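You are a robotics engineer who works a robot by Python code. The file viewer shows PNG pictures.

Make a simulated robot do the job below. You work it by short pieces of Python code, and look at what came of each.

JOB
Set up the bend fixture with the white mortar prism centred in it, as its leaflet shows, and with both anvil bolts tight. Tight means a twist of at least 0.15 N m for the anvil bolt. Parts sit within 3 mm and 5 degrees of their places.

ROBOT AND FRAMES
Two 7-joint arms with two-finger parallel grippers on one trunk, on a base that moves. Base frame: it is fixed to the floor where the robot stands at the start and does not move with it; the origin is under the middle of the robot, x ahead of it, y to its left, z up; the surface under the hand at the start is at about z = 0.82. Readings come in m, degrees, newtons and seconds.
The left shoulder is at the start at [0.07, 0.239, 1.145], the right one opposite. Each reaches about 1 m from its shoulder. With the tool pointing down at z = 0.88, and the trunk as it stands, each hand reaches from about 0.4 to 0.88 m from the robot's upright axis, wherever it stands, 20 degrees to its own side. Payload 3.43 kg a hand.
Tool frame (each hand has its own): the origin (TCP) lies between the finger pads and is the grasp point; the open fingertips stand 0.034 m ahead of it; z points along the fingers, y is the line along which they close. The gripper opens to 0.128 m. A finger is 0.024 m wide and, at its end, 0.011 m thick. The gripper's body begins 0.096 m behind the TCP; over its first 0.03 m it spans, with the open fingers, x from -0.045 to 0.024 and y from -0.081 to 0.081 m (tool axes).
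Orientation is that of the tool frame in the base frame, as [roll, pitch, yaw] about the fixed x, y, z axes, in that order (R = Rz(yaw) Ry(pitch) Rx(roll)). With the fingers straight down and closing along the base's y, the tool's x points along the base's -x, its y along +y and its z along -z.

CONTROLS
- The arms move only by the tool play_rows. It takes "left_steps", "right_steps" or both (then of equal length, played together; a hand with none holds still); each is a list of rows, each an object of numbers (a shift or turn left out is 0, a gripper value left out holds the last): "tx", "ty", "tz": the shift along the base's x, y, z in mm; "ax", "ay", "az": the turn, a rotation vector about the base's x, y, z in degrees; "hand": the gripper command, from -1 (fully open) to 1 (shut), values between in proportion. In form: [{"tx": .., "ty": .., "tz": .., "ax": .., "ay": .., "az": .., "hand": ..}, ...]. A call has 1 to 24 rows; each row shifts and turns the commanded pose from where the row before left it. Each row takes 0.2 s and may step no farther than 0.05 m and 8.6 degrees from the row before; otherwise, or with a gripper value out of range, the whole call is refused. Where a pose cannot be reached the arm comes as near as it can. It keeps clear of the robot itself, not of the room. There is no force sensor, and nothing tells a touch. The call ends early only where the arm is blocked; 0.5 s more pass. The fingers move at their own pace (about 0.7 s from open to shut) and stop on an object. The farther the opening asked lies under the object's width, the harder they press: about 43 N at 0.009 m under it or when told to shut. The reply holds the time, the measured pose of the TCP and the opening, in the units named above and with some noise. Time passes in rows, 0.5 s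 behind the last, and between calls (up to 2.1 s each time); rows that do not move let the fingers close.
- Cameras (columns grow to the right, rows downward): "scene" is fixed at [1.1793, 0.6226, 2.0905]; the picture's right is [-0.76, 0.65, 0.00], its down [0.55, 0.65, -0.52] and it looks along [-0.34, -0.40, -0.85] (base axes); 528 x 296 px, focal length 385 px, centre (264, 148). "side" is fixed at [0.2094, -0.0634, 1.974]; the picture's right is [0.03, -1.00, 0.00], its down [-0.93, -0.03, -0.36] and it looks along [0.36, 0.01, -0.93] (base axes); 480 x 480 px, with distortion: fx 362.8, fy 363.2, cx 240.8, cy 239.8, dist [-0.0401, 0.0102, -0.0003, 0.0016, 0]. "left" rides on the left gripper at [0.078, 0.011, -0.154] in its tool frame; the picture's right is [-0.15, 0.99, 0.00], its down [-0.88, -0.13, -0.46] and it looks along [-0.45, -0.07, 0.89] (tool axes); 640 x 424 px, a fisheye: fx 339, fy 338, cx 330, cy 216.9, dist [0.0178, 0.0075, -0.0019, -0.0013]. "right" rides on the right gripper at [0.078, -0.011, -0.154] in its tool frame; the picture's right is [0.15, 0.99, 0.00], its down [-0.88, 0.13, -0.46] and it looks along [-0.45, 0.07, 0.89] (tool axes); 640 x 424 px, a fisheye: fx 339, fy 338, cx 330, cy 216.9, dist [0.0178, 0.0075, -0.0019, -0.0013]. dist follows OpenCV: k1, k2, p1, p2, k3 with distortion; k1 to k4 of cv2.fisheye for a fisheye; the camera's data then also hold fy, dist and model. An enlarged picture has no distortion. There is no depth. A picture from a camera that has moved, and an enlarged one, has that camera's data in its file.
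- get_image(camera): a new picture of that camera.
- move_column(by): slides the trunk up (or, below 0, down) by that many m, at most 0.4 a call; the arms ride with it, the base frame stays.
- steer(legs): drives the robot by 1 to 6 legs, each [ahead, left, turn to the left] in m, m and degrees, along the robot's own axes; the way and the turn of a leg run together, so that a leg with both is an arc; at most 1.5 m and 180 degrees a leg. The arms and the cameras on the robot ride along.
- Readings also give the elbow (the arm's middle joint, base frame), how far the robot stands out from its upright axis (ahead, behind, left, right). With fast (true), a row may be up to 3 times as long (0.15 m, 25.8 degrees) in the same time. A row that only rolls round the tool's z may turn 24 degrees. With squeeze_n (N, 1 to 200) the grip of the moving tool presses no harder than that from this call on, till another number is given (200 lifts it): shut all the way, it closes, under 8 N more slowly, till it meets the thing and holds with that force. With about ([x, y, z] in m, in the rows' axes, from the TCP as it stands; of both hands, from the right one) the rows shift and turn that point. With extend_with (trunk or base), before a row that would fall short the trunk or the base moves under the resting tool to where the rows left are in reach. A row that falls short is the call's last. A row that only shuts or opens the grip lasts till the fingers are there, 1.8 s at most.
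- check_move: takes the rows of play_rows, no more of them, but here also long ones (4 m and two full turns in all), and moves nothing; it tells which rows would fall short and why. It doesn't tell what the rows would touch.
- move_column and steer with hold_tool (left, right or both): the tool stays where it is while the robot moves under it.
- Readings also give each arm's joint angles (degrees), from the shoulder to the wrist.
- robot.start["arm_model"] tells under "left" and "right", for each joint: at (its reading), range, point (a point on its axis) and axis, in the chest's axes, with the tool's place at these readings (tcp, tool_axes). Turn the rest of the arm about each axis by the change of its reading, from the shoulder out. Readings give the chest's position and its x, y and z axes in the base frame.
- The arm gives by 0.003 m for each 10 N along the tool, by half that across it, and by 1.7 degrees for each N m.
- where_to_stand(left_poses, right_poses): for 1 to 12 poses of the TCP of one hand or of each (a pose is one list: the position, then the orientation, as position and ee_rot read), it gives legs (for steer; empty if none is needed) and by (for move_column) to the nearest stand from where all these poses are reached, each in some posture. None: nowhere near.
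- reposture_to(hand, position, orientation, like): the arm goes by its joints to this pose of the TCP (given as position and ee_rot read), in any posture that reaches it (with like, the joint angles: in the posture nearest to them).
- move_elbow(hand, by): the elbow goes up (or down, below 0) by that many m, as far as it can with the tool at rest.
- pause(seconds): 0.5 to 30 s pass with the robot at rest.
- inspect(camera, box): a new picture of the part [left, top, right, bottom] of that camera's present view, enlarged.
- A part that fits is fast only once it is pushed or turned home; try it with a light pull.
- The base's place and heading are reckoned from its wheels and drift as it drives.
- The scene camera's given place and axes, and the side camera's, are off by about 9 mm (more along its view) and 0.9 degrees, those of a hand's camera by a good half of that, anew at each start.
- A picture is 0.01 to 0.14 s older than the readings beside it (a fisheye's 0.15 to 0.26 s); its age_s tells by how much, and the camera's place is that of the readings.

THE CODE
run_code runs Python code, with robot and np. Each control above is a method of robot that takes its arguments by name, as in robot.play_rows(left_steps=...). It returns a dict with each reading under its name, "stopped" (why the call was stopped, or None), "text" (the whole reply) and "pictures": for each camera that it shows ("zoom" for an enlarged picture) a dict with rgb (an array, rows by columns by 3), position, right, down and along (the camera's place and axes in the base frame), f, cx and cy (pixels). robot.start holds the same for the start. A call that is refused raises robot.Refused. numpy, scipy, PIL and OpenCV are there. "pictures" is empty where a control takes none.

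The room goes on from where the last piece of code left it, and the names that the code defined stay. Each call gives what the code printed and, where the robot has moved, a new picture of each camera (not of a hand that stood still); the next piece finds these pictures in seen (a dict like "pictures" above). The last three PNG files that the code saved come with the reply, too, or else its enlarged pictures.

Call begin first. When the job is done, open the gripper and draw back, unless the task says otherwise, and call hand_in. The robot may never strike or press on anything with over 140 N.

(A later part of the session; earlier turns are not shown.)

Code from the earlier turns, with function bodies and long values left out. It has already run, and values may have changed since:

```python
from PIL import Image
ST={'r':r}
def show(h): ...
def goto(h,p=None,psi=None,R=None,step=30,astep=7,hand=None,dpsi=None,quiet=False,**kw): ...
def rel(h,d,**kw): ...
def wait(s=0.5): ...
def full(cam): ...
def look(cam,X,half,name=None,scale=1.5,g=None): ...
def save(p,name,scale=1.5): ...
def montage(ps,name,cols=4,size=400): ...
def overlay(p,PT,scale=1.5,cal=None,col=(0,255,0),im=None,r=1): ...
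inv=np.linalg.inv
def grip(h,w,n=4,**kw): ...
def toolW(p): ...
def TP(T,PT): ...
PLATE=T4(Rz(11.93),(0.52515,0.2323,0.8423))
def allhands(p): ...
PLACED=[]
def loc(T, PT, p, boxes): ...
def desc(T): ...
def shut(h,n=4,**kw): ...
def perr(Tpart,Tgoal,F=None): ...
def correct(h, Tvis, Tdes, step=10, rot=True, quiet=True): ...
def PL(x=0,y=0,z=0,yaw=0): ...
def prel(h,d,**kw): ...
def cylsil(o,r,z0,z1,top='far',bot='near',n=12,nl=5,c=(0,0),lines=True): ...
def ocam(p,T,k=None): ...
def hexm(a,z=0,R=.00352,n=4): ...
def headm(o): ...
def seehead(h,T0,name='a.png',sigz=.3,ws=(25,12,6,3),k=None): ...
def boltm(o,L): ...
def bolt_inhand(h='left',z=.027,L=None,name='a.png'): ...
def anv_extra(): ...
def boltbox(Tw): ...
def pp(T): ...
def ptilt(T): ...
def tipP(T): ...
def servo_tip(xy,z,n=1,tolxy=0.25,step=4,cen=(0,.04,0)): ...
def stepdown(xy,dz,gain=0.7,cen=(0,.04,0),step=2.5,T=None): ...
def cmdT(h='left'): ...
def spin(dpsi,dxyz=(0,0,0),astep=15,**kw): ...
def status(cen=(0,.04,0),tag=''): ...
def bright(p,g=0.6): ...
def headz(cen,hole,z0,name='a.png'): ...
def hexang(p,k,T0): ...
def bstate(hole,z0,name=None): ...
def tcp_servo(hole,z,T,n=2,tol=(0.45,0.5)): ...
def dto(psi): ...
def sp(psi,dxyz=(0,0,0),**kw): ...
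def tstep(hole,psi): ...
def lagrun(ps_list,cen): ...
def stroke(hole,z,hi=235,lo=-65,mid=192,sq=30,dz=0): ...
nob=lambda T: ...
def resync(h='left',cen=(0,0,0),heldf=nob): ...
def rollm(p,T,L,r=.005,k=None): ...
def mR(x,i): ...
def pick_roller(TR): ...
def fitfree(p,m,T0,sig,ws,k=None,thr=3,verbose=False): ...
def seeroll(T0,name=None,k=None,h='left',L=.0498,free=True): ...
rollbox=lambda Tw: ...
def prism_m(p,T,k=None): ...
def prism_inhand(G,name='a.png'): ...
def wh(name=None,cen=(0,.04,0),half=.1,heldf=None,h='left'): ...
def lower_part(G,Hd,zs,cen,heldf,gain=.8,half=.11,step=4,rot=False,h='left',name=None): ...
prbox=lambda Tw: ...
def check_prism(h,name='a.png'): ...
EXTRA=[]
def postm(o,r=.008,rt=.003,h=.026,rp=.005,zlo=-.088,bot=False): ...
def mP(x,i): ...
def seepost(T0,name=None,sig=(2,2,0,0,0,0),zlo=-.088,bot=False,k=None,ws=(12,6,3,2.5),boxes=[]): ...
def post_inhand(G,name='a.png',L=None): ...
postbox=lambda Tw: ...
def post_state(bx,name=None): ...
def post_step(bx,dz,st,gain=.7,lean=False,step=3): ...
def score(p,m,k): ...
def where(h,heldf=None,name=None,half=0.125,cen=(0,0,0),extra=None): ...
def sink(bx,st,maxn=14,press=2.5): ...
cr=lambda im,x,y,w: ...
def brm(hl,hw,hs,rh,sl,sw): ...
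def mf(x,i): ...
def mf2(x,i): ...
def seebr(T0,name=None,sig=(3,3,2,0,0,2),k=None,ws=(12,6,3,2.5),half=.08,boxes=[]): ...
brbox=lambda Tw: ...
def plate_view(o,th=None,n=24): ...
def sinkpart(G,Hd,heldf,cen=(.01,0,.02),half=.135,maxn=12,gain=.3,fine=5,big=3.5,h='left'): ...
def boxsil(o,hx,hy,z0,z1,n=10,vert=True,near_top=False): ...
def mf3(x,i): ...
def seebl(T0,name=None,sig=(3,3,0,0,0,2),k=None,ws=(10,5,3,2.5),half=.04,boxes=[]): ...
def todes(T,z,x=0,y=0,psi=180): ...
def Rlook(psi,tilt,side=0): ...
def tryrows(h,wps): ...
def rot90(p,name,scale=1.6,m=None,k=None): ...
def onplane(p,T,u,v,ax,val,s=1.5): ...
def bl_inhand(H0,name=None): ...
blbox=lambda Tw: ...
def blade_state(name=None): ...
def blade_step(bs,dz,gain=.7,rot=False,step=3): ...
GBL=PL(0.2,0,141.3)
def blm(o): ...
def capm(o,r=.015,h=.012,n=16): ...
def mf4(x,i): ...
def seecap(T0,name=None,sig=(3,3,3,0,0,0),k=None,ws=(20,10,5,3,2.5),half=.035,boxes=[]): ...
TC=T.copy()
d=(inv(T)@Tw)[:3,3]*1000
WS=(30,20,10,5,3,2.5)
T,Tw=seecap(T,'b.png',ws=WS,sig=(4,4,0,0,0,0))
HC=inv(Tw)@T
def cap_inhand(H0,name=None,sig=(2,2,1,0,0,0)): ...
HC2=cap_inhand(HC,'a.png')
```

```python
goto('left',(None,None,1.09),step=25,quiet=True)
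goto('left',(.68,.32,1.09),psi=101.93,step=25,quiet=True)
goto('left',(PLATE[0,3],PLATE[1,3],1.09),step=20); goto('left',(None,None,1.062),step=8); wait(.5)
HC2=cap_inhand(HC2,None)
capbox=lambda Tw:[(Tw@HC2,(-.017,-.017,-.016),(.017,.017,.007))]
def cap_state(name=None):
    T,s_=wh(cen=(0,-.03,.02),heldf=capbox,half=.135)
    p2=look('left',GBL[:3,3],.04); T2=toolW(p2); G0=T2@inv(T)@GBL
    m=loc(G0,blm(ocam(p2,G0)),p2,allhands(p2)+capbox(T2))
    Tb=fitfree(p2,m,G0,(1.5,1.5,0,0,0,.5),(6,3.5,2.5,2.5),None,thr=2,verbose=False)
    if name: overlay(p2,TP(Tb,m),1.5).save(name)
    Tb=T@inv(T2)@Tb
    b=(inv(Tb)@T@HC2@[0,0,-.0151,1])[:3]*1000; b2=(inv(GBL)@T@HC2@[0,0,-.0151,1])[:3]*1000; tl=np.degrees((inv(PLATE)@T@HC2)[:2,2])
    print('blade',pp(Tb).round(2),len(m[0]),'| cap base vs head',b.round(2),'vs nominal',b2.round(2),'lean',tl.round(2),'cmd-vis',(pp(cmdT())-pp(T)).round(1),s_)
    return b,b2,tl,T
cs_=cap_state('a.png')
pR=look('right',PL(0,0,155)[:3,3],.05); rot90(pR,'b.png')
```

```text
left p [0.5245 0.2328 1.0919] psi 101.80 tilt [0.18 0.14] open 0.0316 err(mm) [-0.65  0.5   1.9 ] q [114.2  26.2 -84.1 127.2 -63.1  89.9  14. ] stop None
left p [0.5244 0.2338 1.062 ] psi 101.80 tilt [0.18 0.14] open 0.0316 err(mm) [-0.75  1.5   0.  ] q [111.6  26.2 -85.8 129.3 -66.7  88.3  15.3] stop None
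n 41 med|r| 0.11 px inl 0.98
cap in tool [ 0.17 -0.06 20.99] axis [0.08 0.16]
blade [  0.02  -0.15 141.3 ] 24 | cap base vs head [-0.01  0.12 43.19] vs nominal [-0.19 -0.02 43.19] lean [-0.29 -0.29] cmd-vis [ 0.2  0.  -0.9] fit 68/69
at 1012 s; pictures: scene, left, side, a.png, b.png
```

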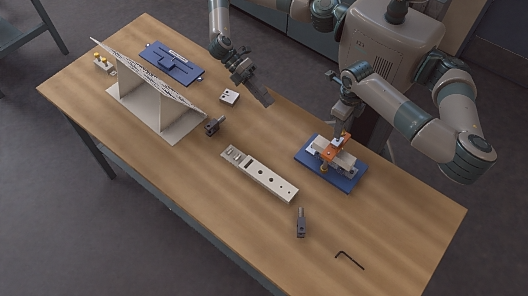

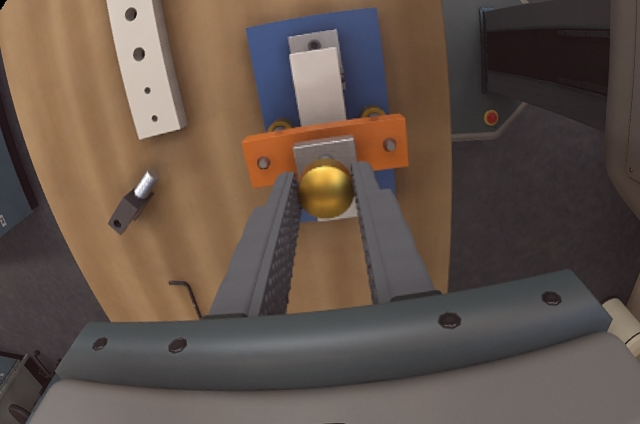

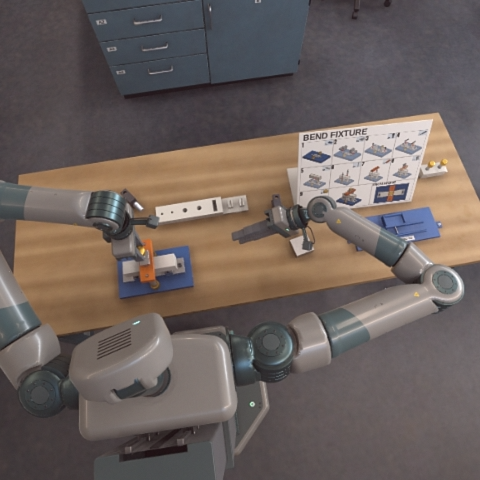

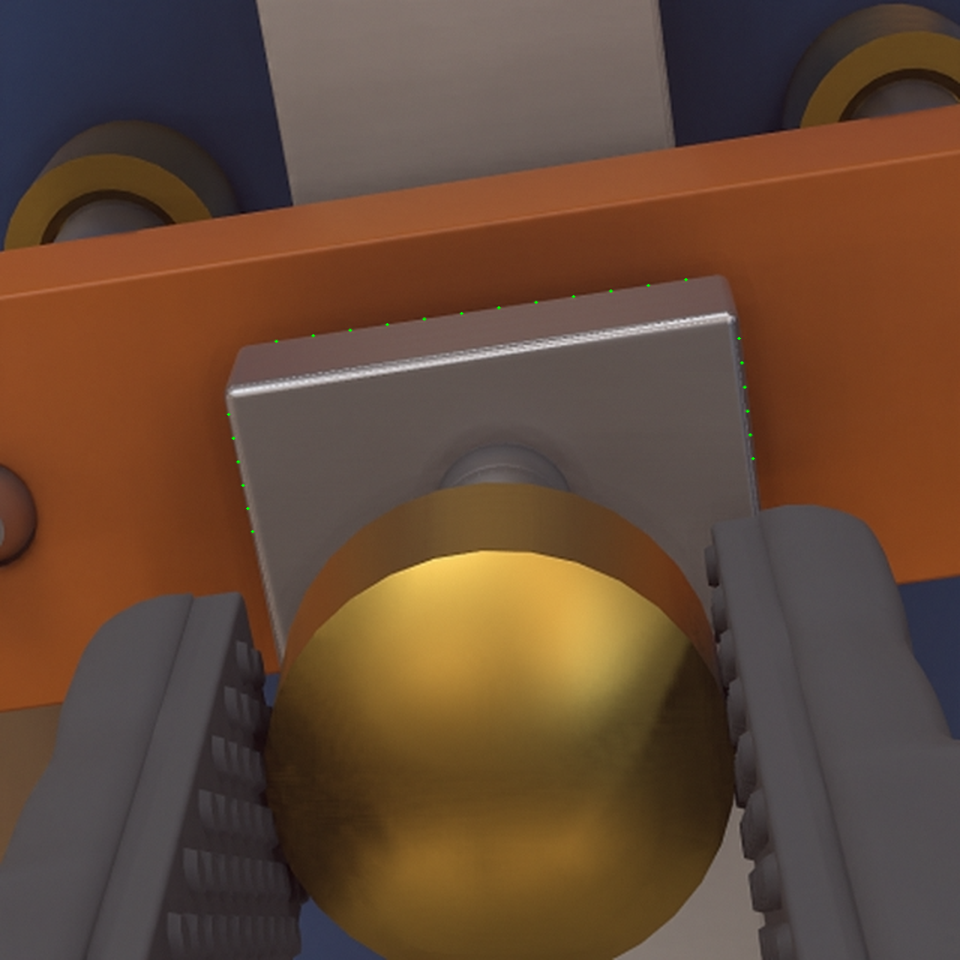

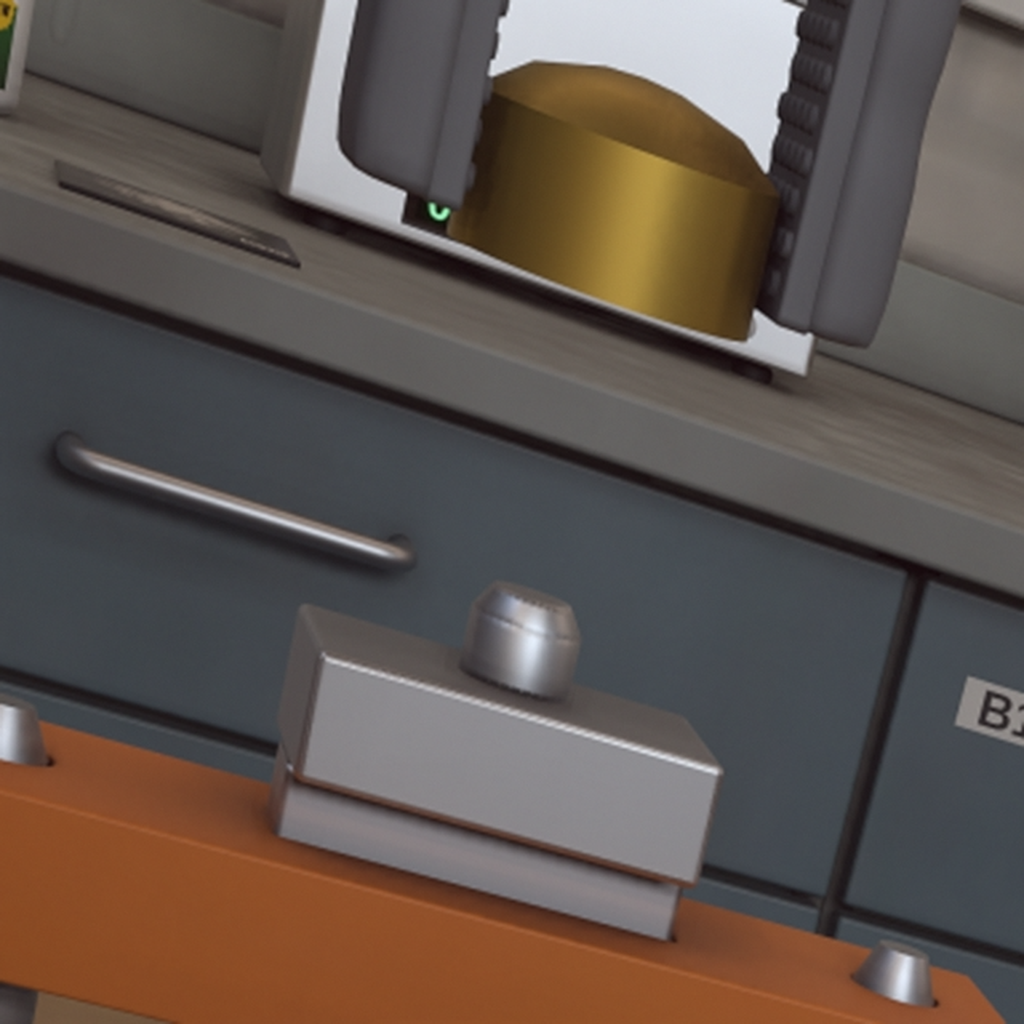

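```python
def cap_step(cs,dz,gain=.6,step=3):
    b,b2,tl,T=cs; e=b2[:2]-np.array([-.15,-.1])
    prel('left',np.r_[-e*gain,-dz],step=step); wait(.5); return cap_state()
for dz in (12,9,5,3,2.5): cs_=cap_step(cs_,dz,step=4)
pR=look('right',PL(0,0,150)[:3,3],.04); rot90(pR,'b.png')
```

```text
blade [ -0.12  -0.13 141.3 ] 22 | cap base vs head [-0.94  0.42 32.16] vs nominal [-1.26  0.29 32.16] lean [-0.35 -0.26] cmd-vis [ 1.3 -0.4 -1.9] fit 70/70
blade [ -0.3   -0.05 141.3 ] 18 | cap base vs head [-0.31 -0.4  22.14] vs nominal [-0.81 -0.46 22.14] lean [-0.35 -0.25] cmd-vis [ 1.5  0.1 -0.8] fit 69/70
blade [ -0.09  -0.1  141.3 ] 14 | cap base vs head [ 0.56 -1.14 17.56] vs nominal [ 0.27 -1.23 17.56] lean [-0.35 -0.27] cmd-vis [ 0.8  1.1 -1.3] fit 74/74
blade [ -0.13  -0.11 141.3 ] 11 | cap base vs head [ 0.45 -0.58 14.52] vs nominal [ 0.13 -0.69 14.52] lean [-0.29 -0.26] cmd-vis [ 0.7  1.3 -1.2] fit 69/70
blade [  0.12  -0.03 141.3 ] 12 | cap base vs head [-0.06 -0.02 11.51] vs nominal [-0.14 -0.05 11.51] lean [-0.35 -0.26] cmd-vis [ 0.8  1.  -0.7] fit 69/70
at 1018 s; pictures: scene, left, side, b.png
```

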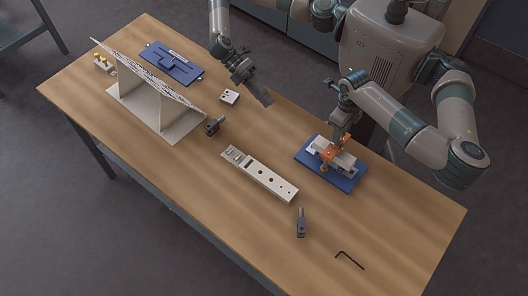

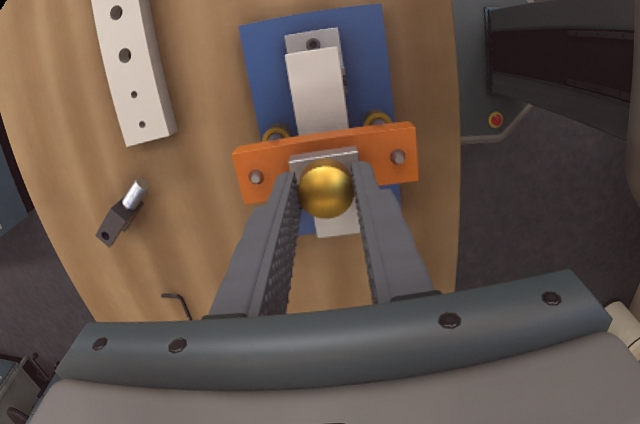

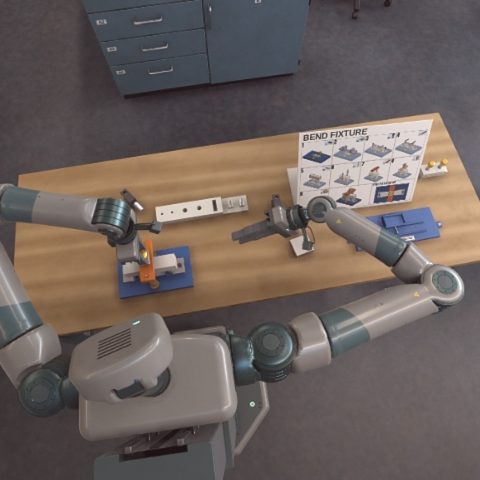

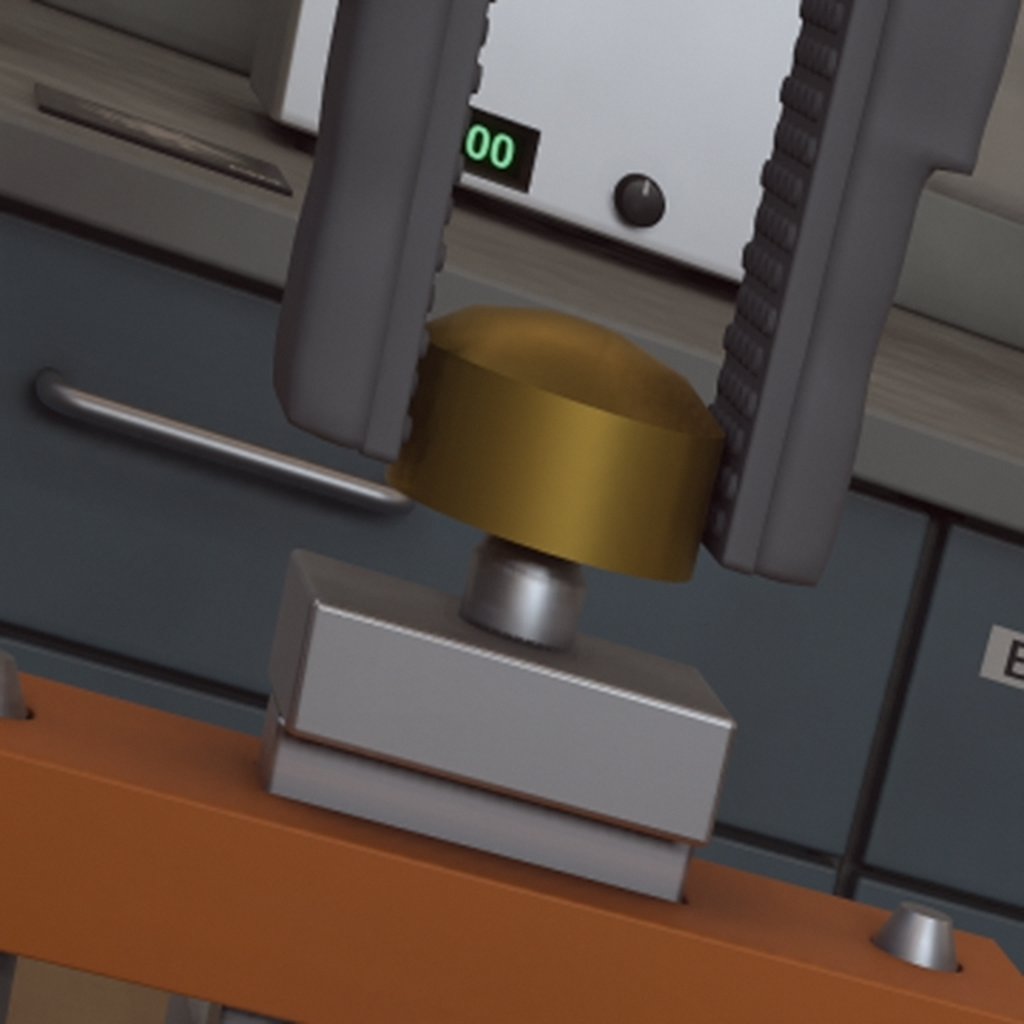

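```python
for dz in (2,2,2,2,2,1.5,1.5,1.5):
    z0=cs_[1][2]; cs_=cap_step(cs_,dz,.35 if z0>3 else 0,step=1)
    if z0-cs_[1][2]<.3*dz and (pp(cmdT())-pp(cs_[3]))[2]<-2.2: print('stall'); break
pR=look('right',PL(0,0,150)[:3,3],.04); rot90(pR,'b.png')
H3=cap_inhand(HC2,'a.png')
```

```text
blade [  0.25  -0.02 141.3 ] 11 | cap base vs head [0.33 0.11 9.63] vs nominal [0.38 0.09 9.63] lean [-0.29 -0.27] cmd-vis [ 0.3  0.8 -0.8] fit 73/74
blade [ -0.04  -0.   141.3 ] 11 | cap base vs head [0.21 0.3  7.76] vs nominal [-0.04  0.3   7.76] lean [-0.31 -0.22] cmd-vis [ 0.5  0.5 -1. ] fit 74/74
blade [ -0.19   0.73 141.3 ] 12 | cap base vs head [0.   0.51 5.56] vs nominal [-0.39  1.24  5.56] lean [-0.3  -0.24] cmd-vis [ 0.8 -0.5 -0.8] fit 69/70
blade [  0.2   -0.03 141.3 ] 9 | cap base vs head [-0.57  0.32  3.51] vs nominal [-0.57  0.28  3.51] lean [-0.36 -0.21] cmd-vis [ 1.1 -0.1 -0.7] fit 73/74
blade [  0.2   -0.02 141.3 ] 8 | cap base vs head [0.31 0.2  1.19] vs nominal [0.31 0.19 1.19] lean [-0.21 -0.24] cmd-vis [ 0.3 -0.1 -0.4] fit 74/74
blade [  0.2   -0.02 141.3 ] 8 | cap base vs head [0.44 0.02 0.3 ] vs nominal [ 0.44 -0.    0.3 ] lean [-0.23 -0.21] cmd-vis [ 0.2  0.1 -1. ] fit 74/74
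blade [  0.2   -0.04 141.3 ] 8 | cap base vs head [0.05 0.07 0.11] vs nominal [0.05 0.02 0.11] lean [-0.31 -0.02] cmd-vis [ 0.6 -0.1 -2.3] fit 75/75
stall
n 40 med|r| 0.11 px inl 0.95
cap in tool [ 0.18 -0.06 20.96] axis [0.08 0.16]
at 1027 s; pictures: scene, left, side, b.png, a.png
```

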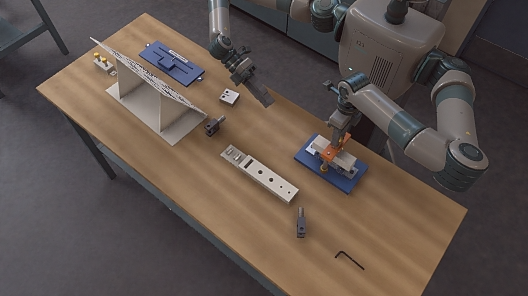

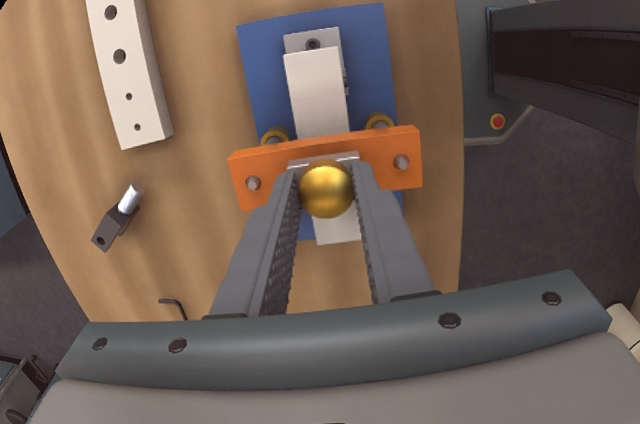

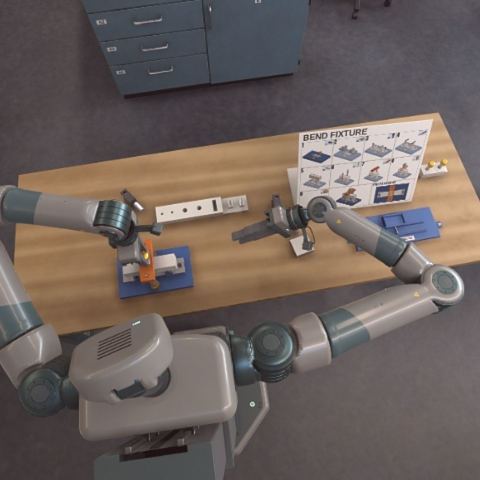

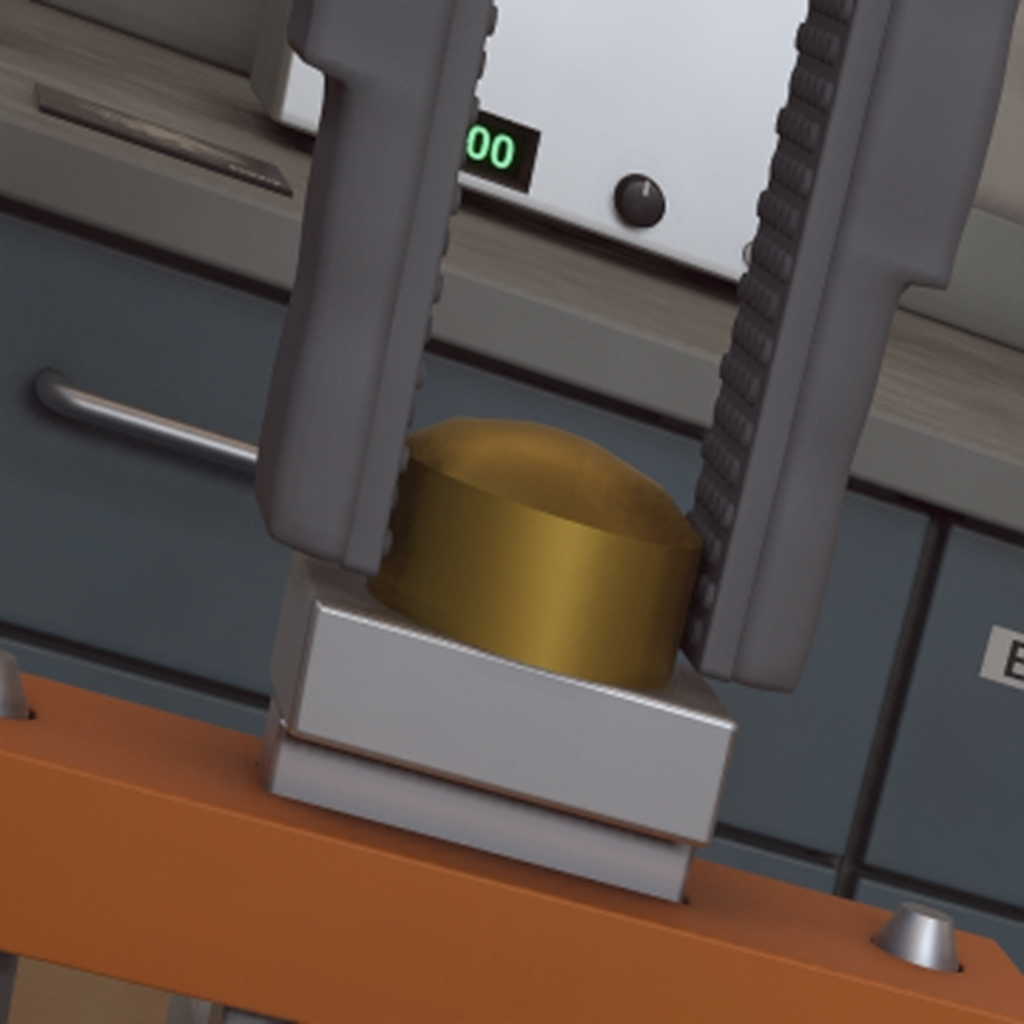

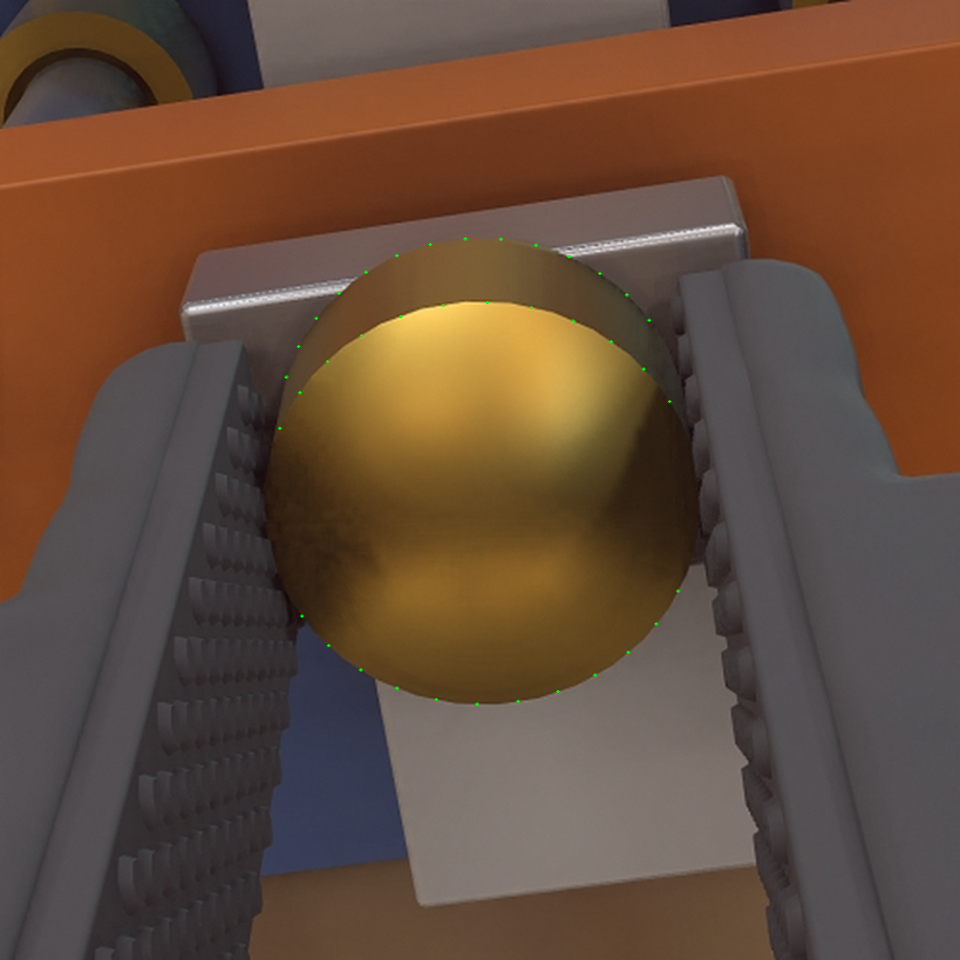

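```python
cs_=cap_step(cs_,1.5,0,step=1)
prel('left',(0,0,3.0),step=1.5); grip('left',.05); rel('left',(0,0,45),step=8); grip('left',.09); wait(.5)
GCP=PL(0,0,156.4); PLACED.append((GCP,(-.017,-.017,-.016),(.017,.017,.007))); EXTRA.append(PLACED[-1])
check_prism('left','b.png')
p,k=ST['vp']; m=loc(GCP,capm(ocam(p,GCP,k),.016,.0151),p,allhands(p)); print('cap',perr(fitfree(p,m,GCP,(2,2,2,0,0,0),(6,3,2.5),k,thr=2,verbose=True),GCP))
pR=look('right',PL(0,0,80)[:3,3],.125); rot90(pR,'a.png')
```

```text
blade [  0.2   -0.07 141.3 ] 8 | cap base vs head [-0.07  0.1  -0.04] vs nominal [-0.07  0.02 -0.04] lean [-0.36 -0.04] cmd-vis [ 0.8 -0.1 -3.7] fit 75/75
left p [0.5238 0.2344 1.0635] psi 101.90 tilt [0.08 0.12] open 0.0508 err(mm) [-1.97  1.83 -0.5 ] q [111.3  26.3 -85.4 129.2 -66.6  88.7  15.2] stop None
n 61 med|r| 0.08 px inl 0.97
prism error (array([ 0.2089, -0.3612, -0.6248]), array([ 0.    ,  0.    , -0.0693])) fit 91/92
n 50 med|r| 0.08 px inl 0.94
cap (array([ 0.4096,  0.0821, -0.1702]), array([0., 0., 0.]))
at 1034 s; pictures: scene, left, side, b.png, a.png
```

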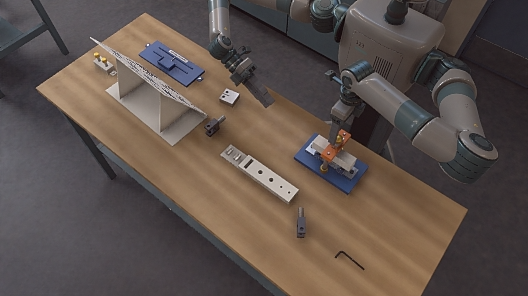

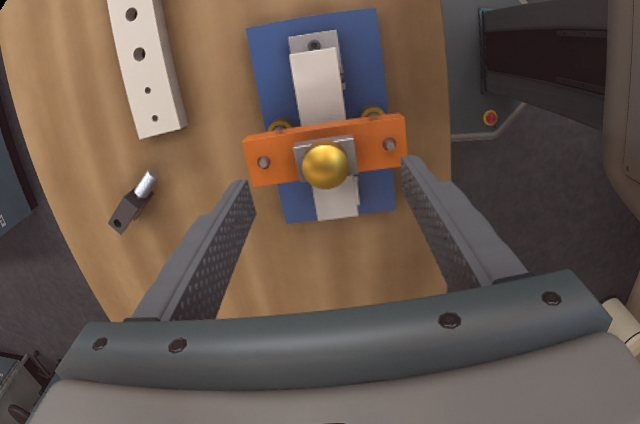

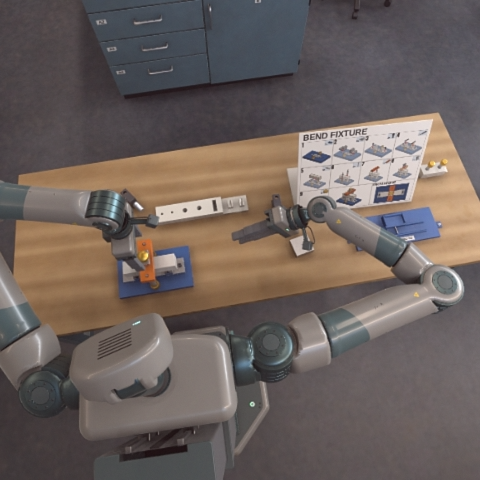

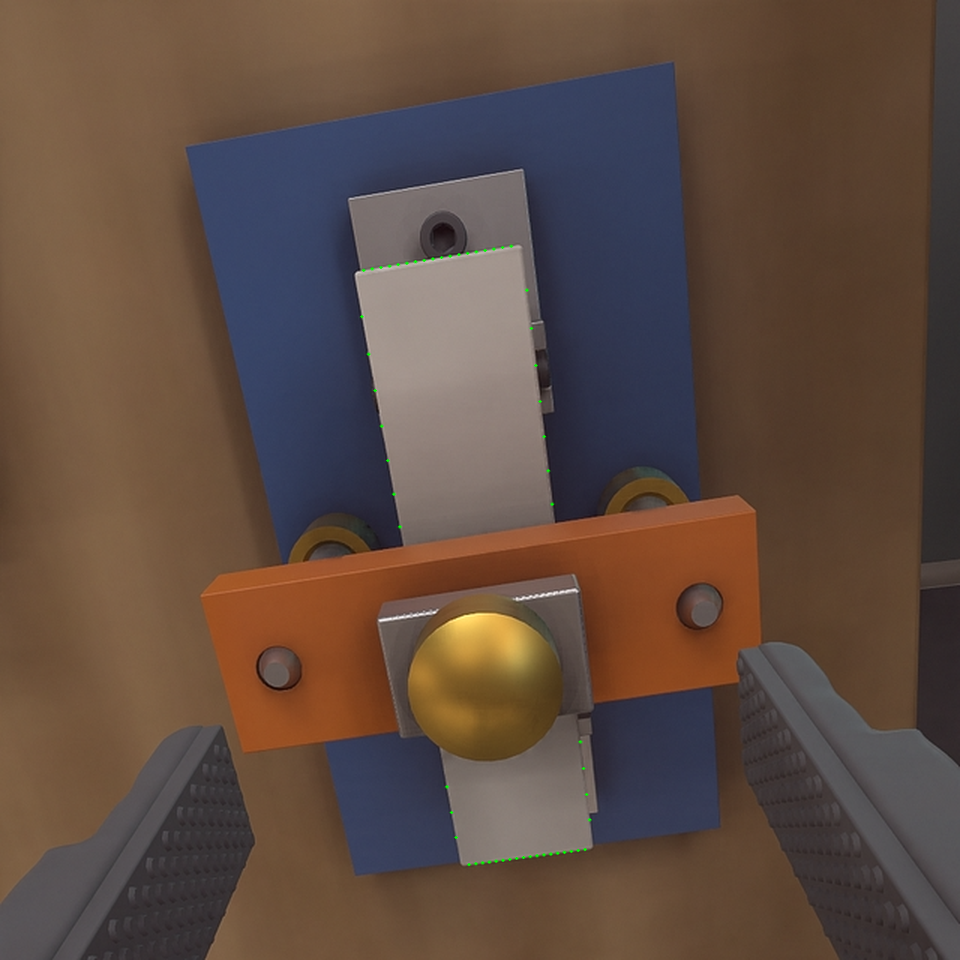

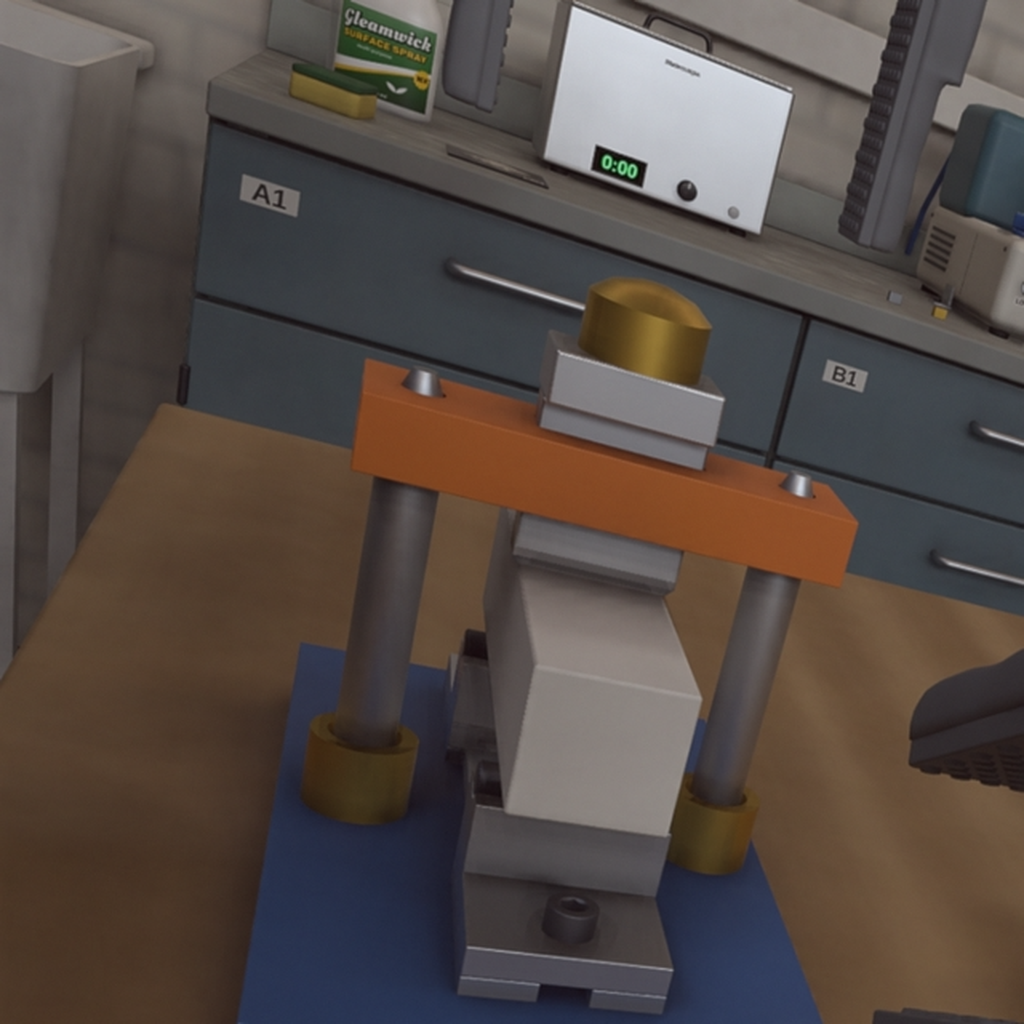

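```python
rel('left',(0,0,25),quiet=True)
goto('left',(.66,.26,1.08),psi=150,quiet=True); goto('left',(.69,.267,1.02),psi=192); wait(.5)
v1=look('left',PL(0,0,60)[:3,3],.13); save(v1,'a.png',1.6)
v2=look('left',PL(20,-62,25)[:3,3],.045); v3=look('left',PL(20,62,25)[:3,3],.045)
montage([v2,v3],'b.png',2,640)
z1=robot.inspect(camera='side',box=[292,118,432,222])['pictures']['zoom']; Image.fromarray(z1['rgb']).resize((1200,int(1200*z1['rgb'].shape[0]/z1['rgb'].shape[1])),Image.LANCZOS).save('c.png')
```

```text
left p [0.6888 0.2681 1.0211] psi -168.10 tilt [-0.36  0.23] open 0.0899 err(mm) [-1.2  1.1  1.1] q [ 111.8   24.4 -102.7  103.5  -71.5   82.7   77.6] stop None
at 1038 s; pictures: scene, left, side, a.png, b.png, c.png
```

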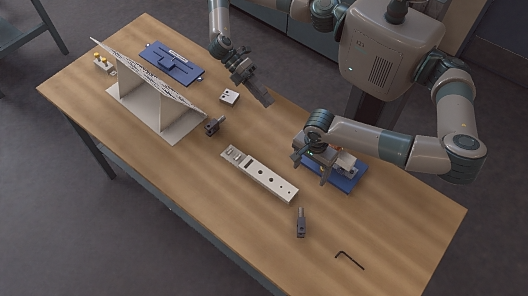

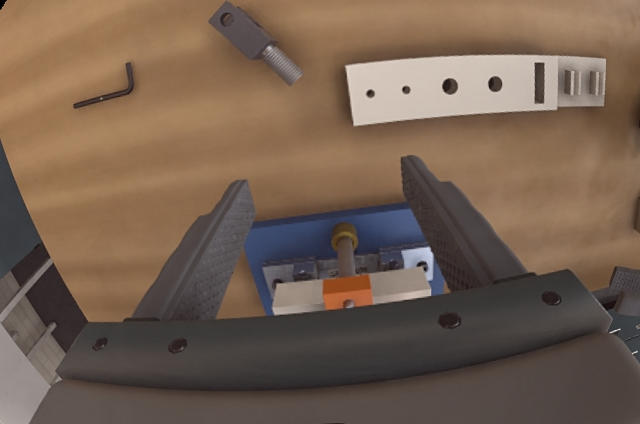

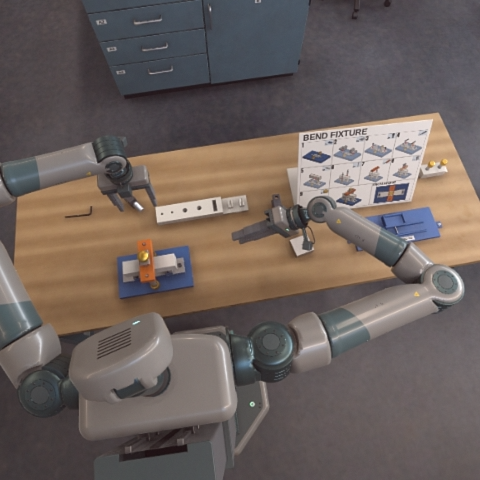

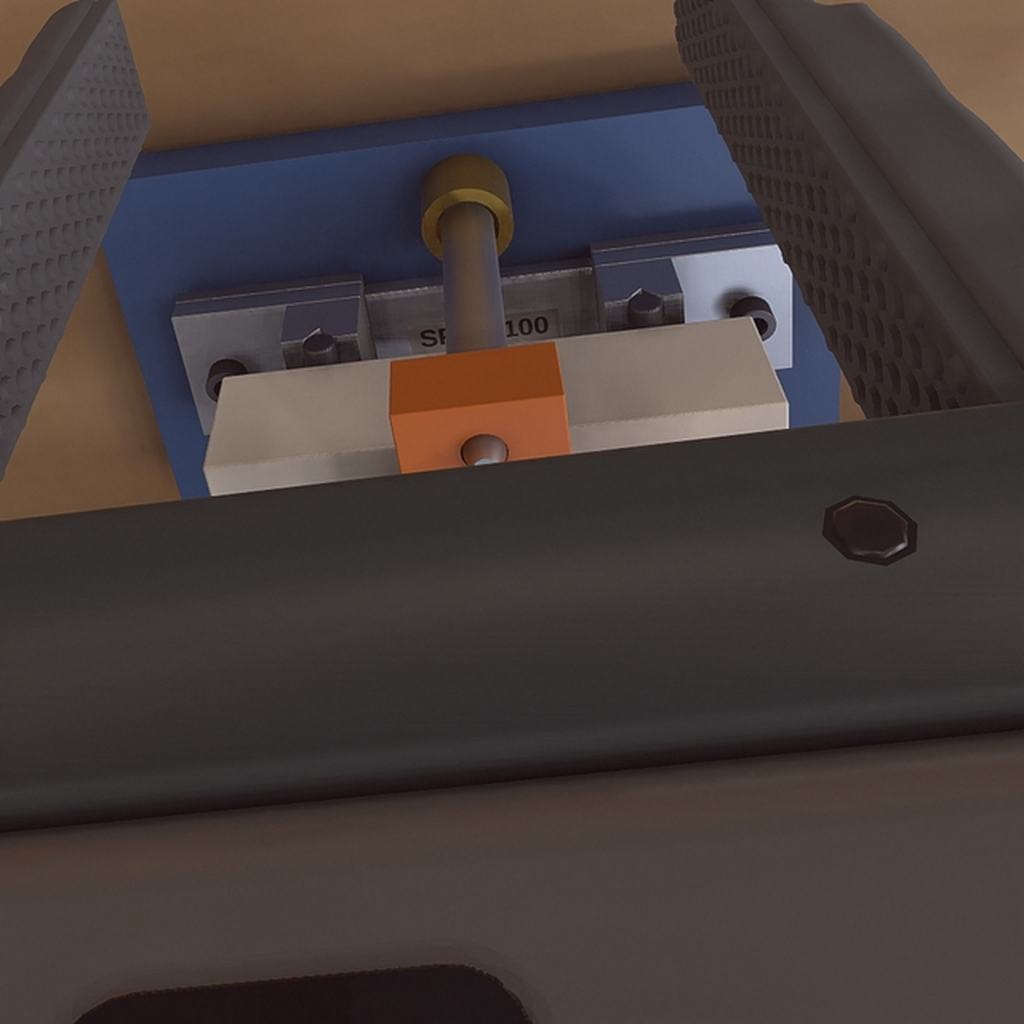

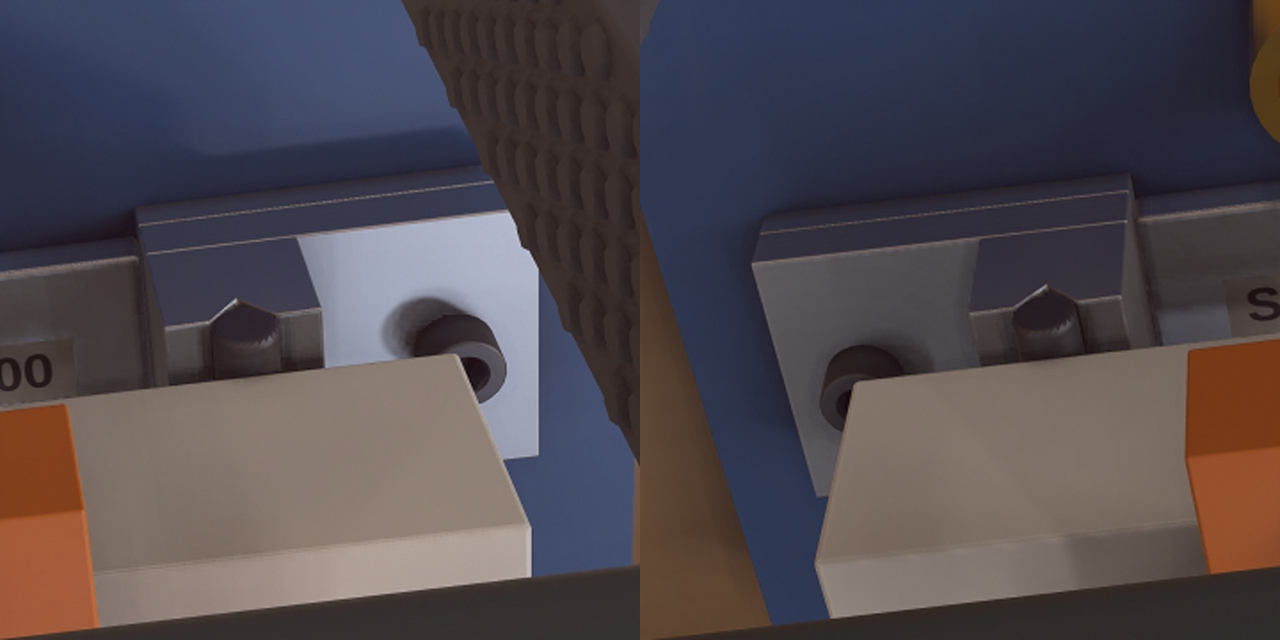

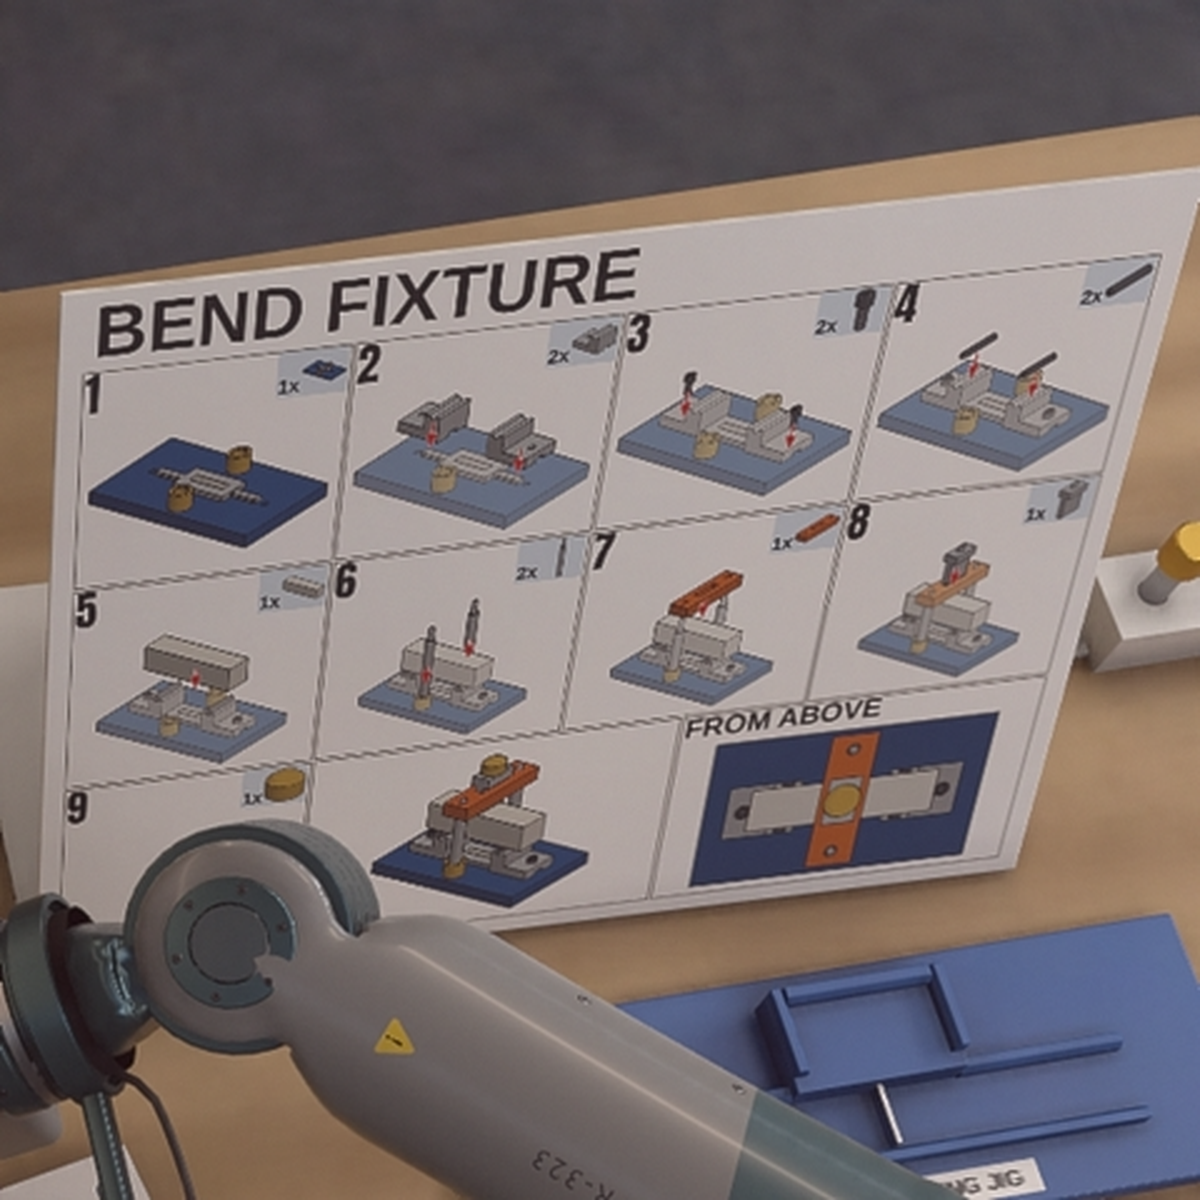

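```python
goto('left',(None,None,1.12),quiet=True); goto('left',(.66,.50,1.14),psi=130,hand=-1)
goto('right',(.60,-.10,1.05),R=Rlook(10,0,-35),quiet=True); goto('right',(.62,-.17,1.12),psi=-10,hand=-1)
wait(3)
s0=robot.start['pictures']; 
n1=robot.get_image(camera='scene')['pictures']['scene']; n2=robot.get_image(camera='side')['pictures']['side']
M=Image.new('RGB',(1056,1184))
M.paste(Image.fromarray(s0['scene']['rgb']).resize((1056,592),Image.LANCZOS),(0,0)); M.paste(Image.fromarray(n1['rgb']).resize((1056,592),Image.LANCZOS),(0,592)); M.save('a.png')
z=look('scene',PL(0,0,60)[:3,3],.2,'b.png',2)
z=look('side',PL(0,0,60)[:3,3],.17,'c.png',2)
```

```text
left p [0.6581 0.4995 1.1413] psi 129.80 tilt [0.22 0.05] open 0.1281 err(mm) [-1.9 -0.5  1.3] q [116.3  48.8 -92.2  98.6 -70.2 104.3  -8.2] stop None
right p [ 0.6185 -0.1715  1.1191] psi -10.10 tilt [0.05 0.3 ] open 0.128 err(mm) [-1.5 -1.5 -0.9] q [109.4  66.6 -75.1 125.5 -63.5 110.7 -94.9] stop None
at 1048 s; pictures: scene, right, left, side, a.png, b.png, c.png
```

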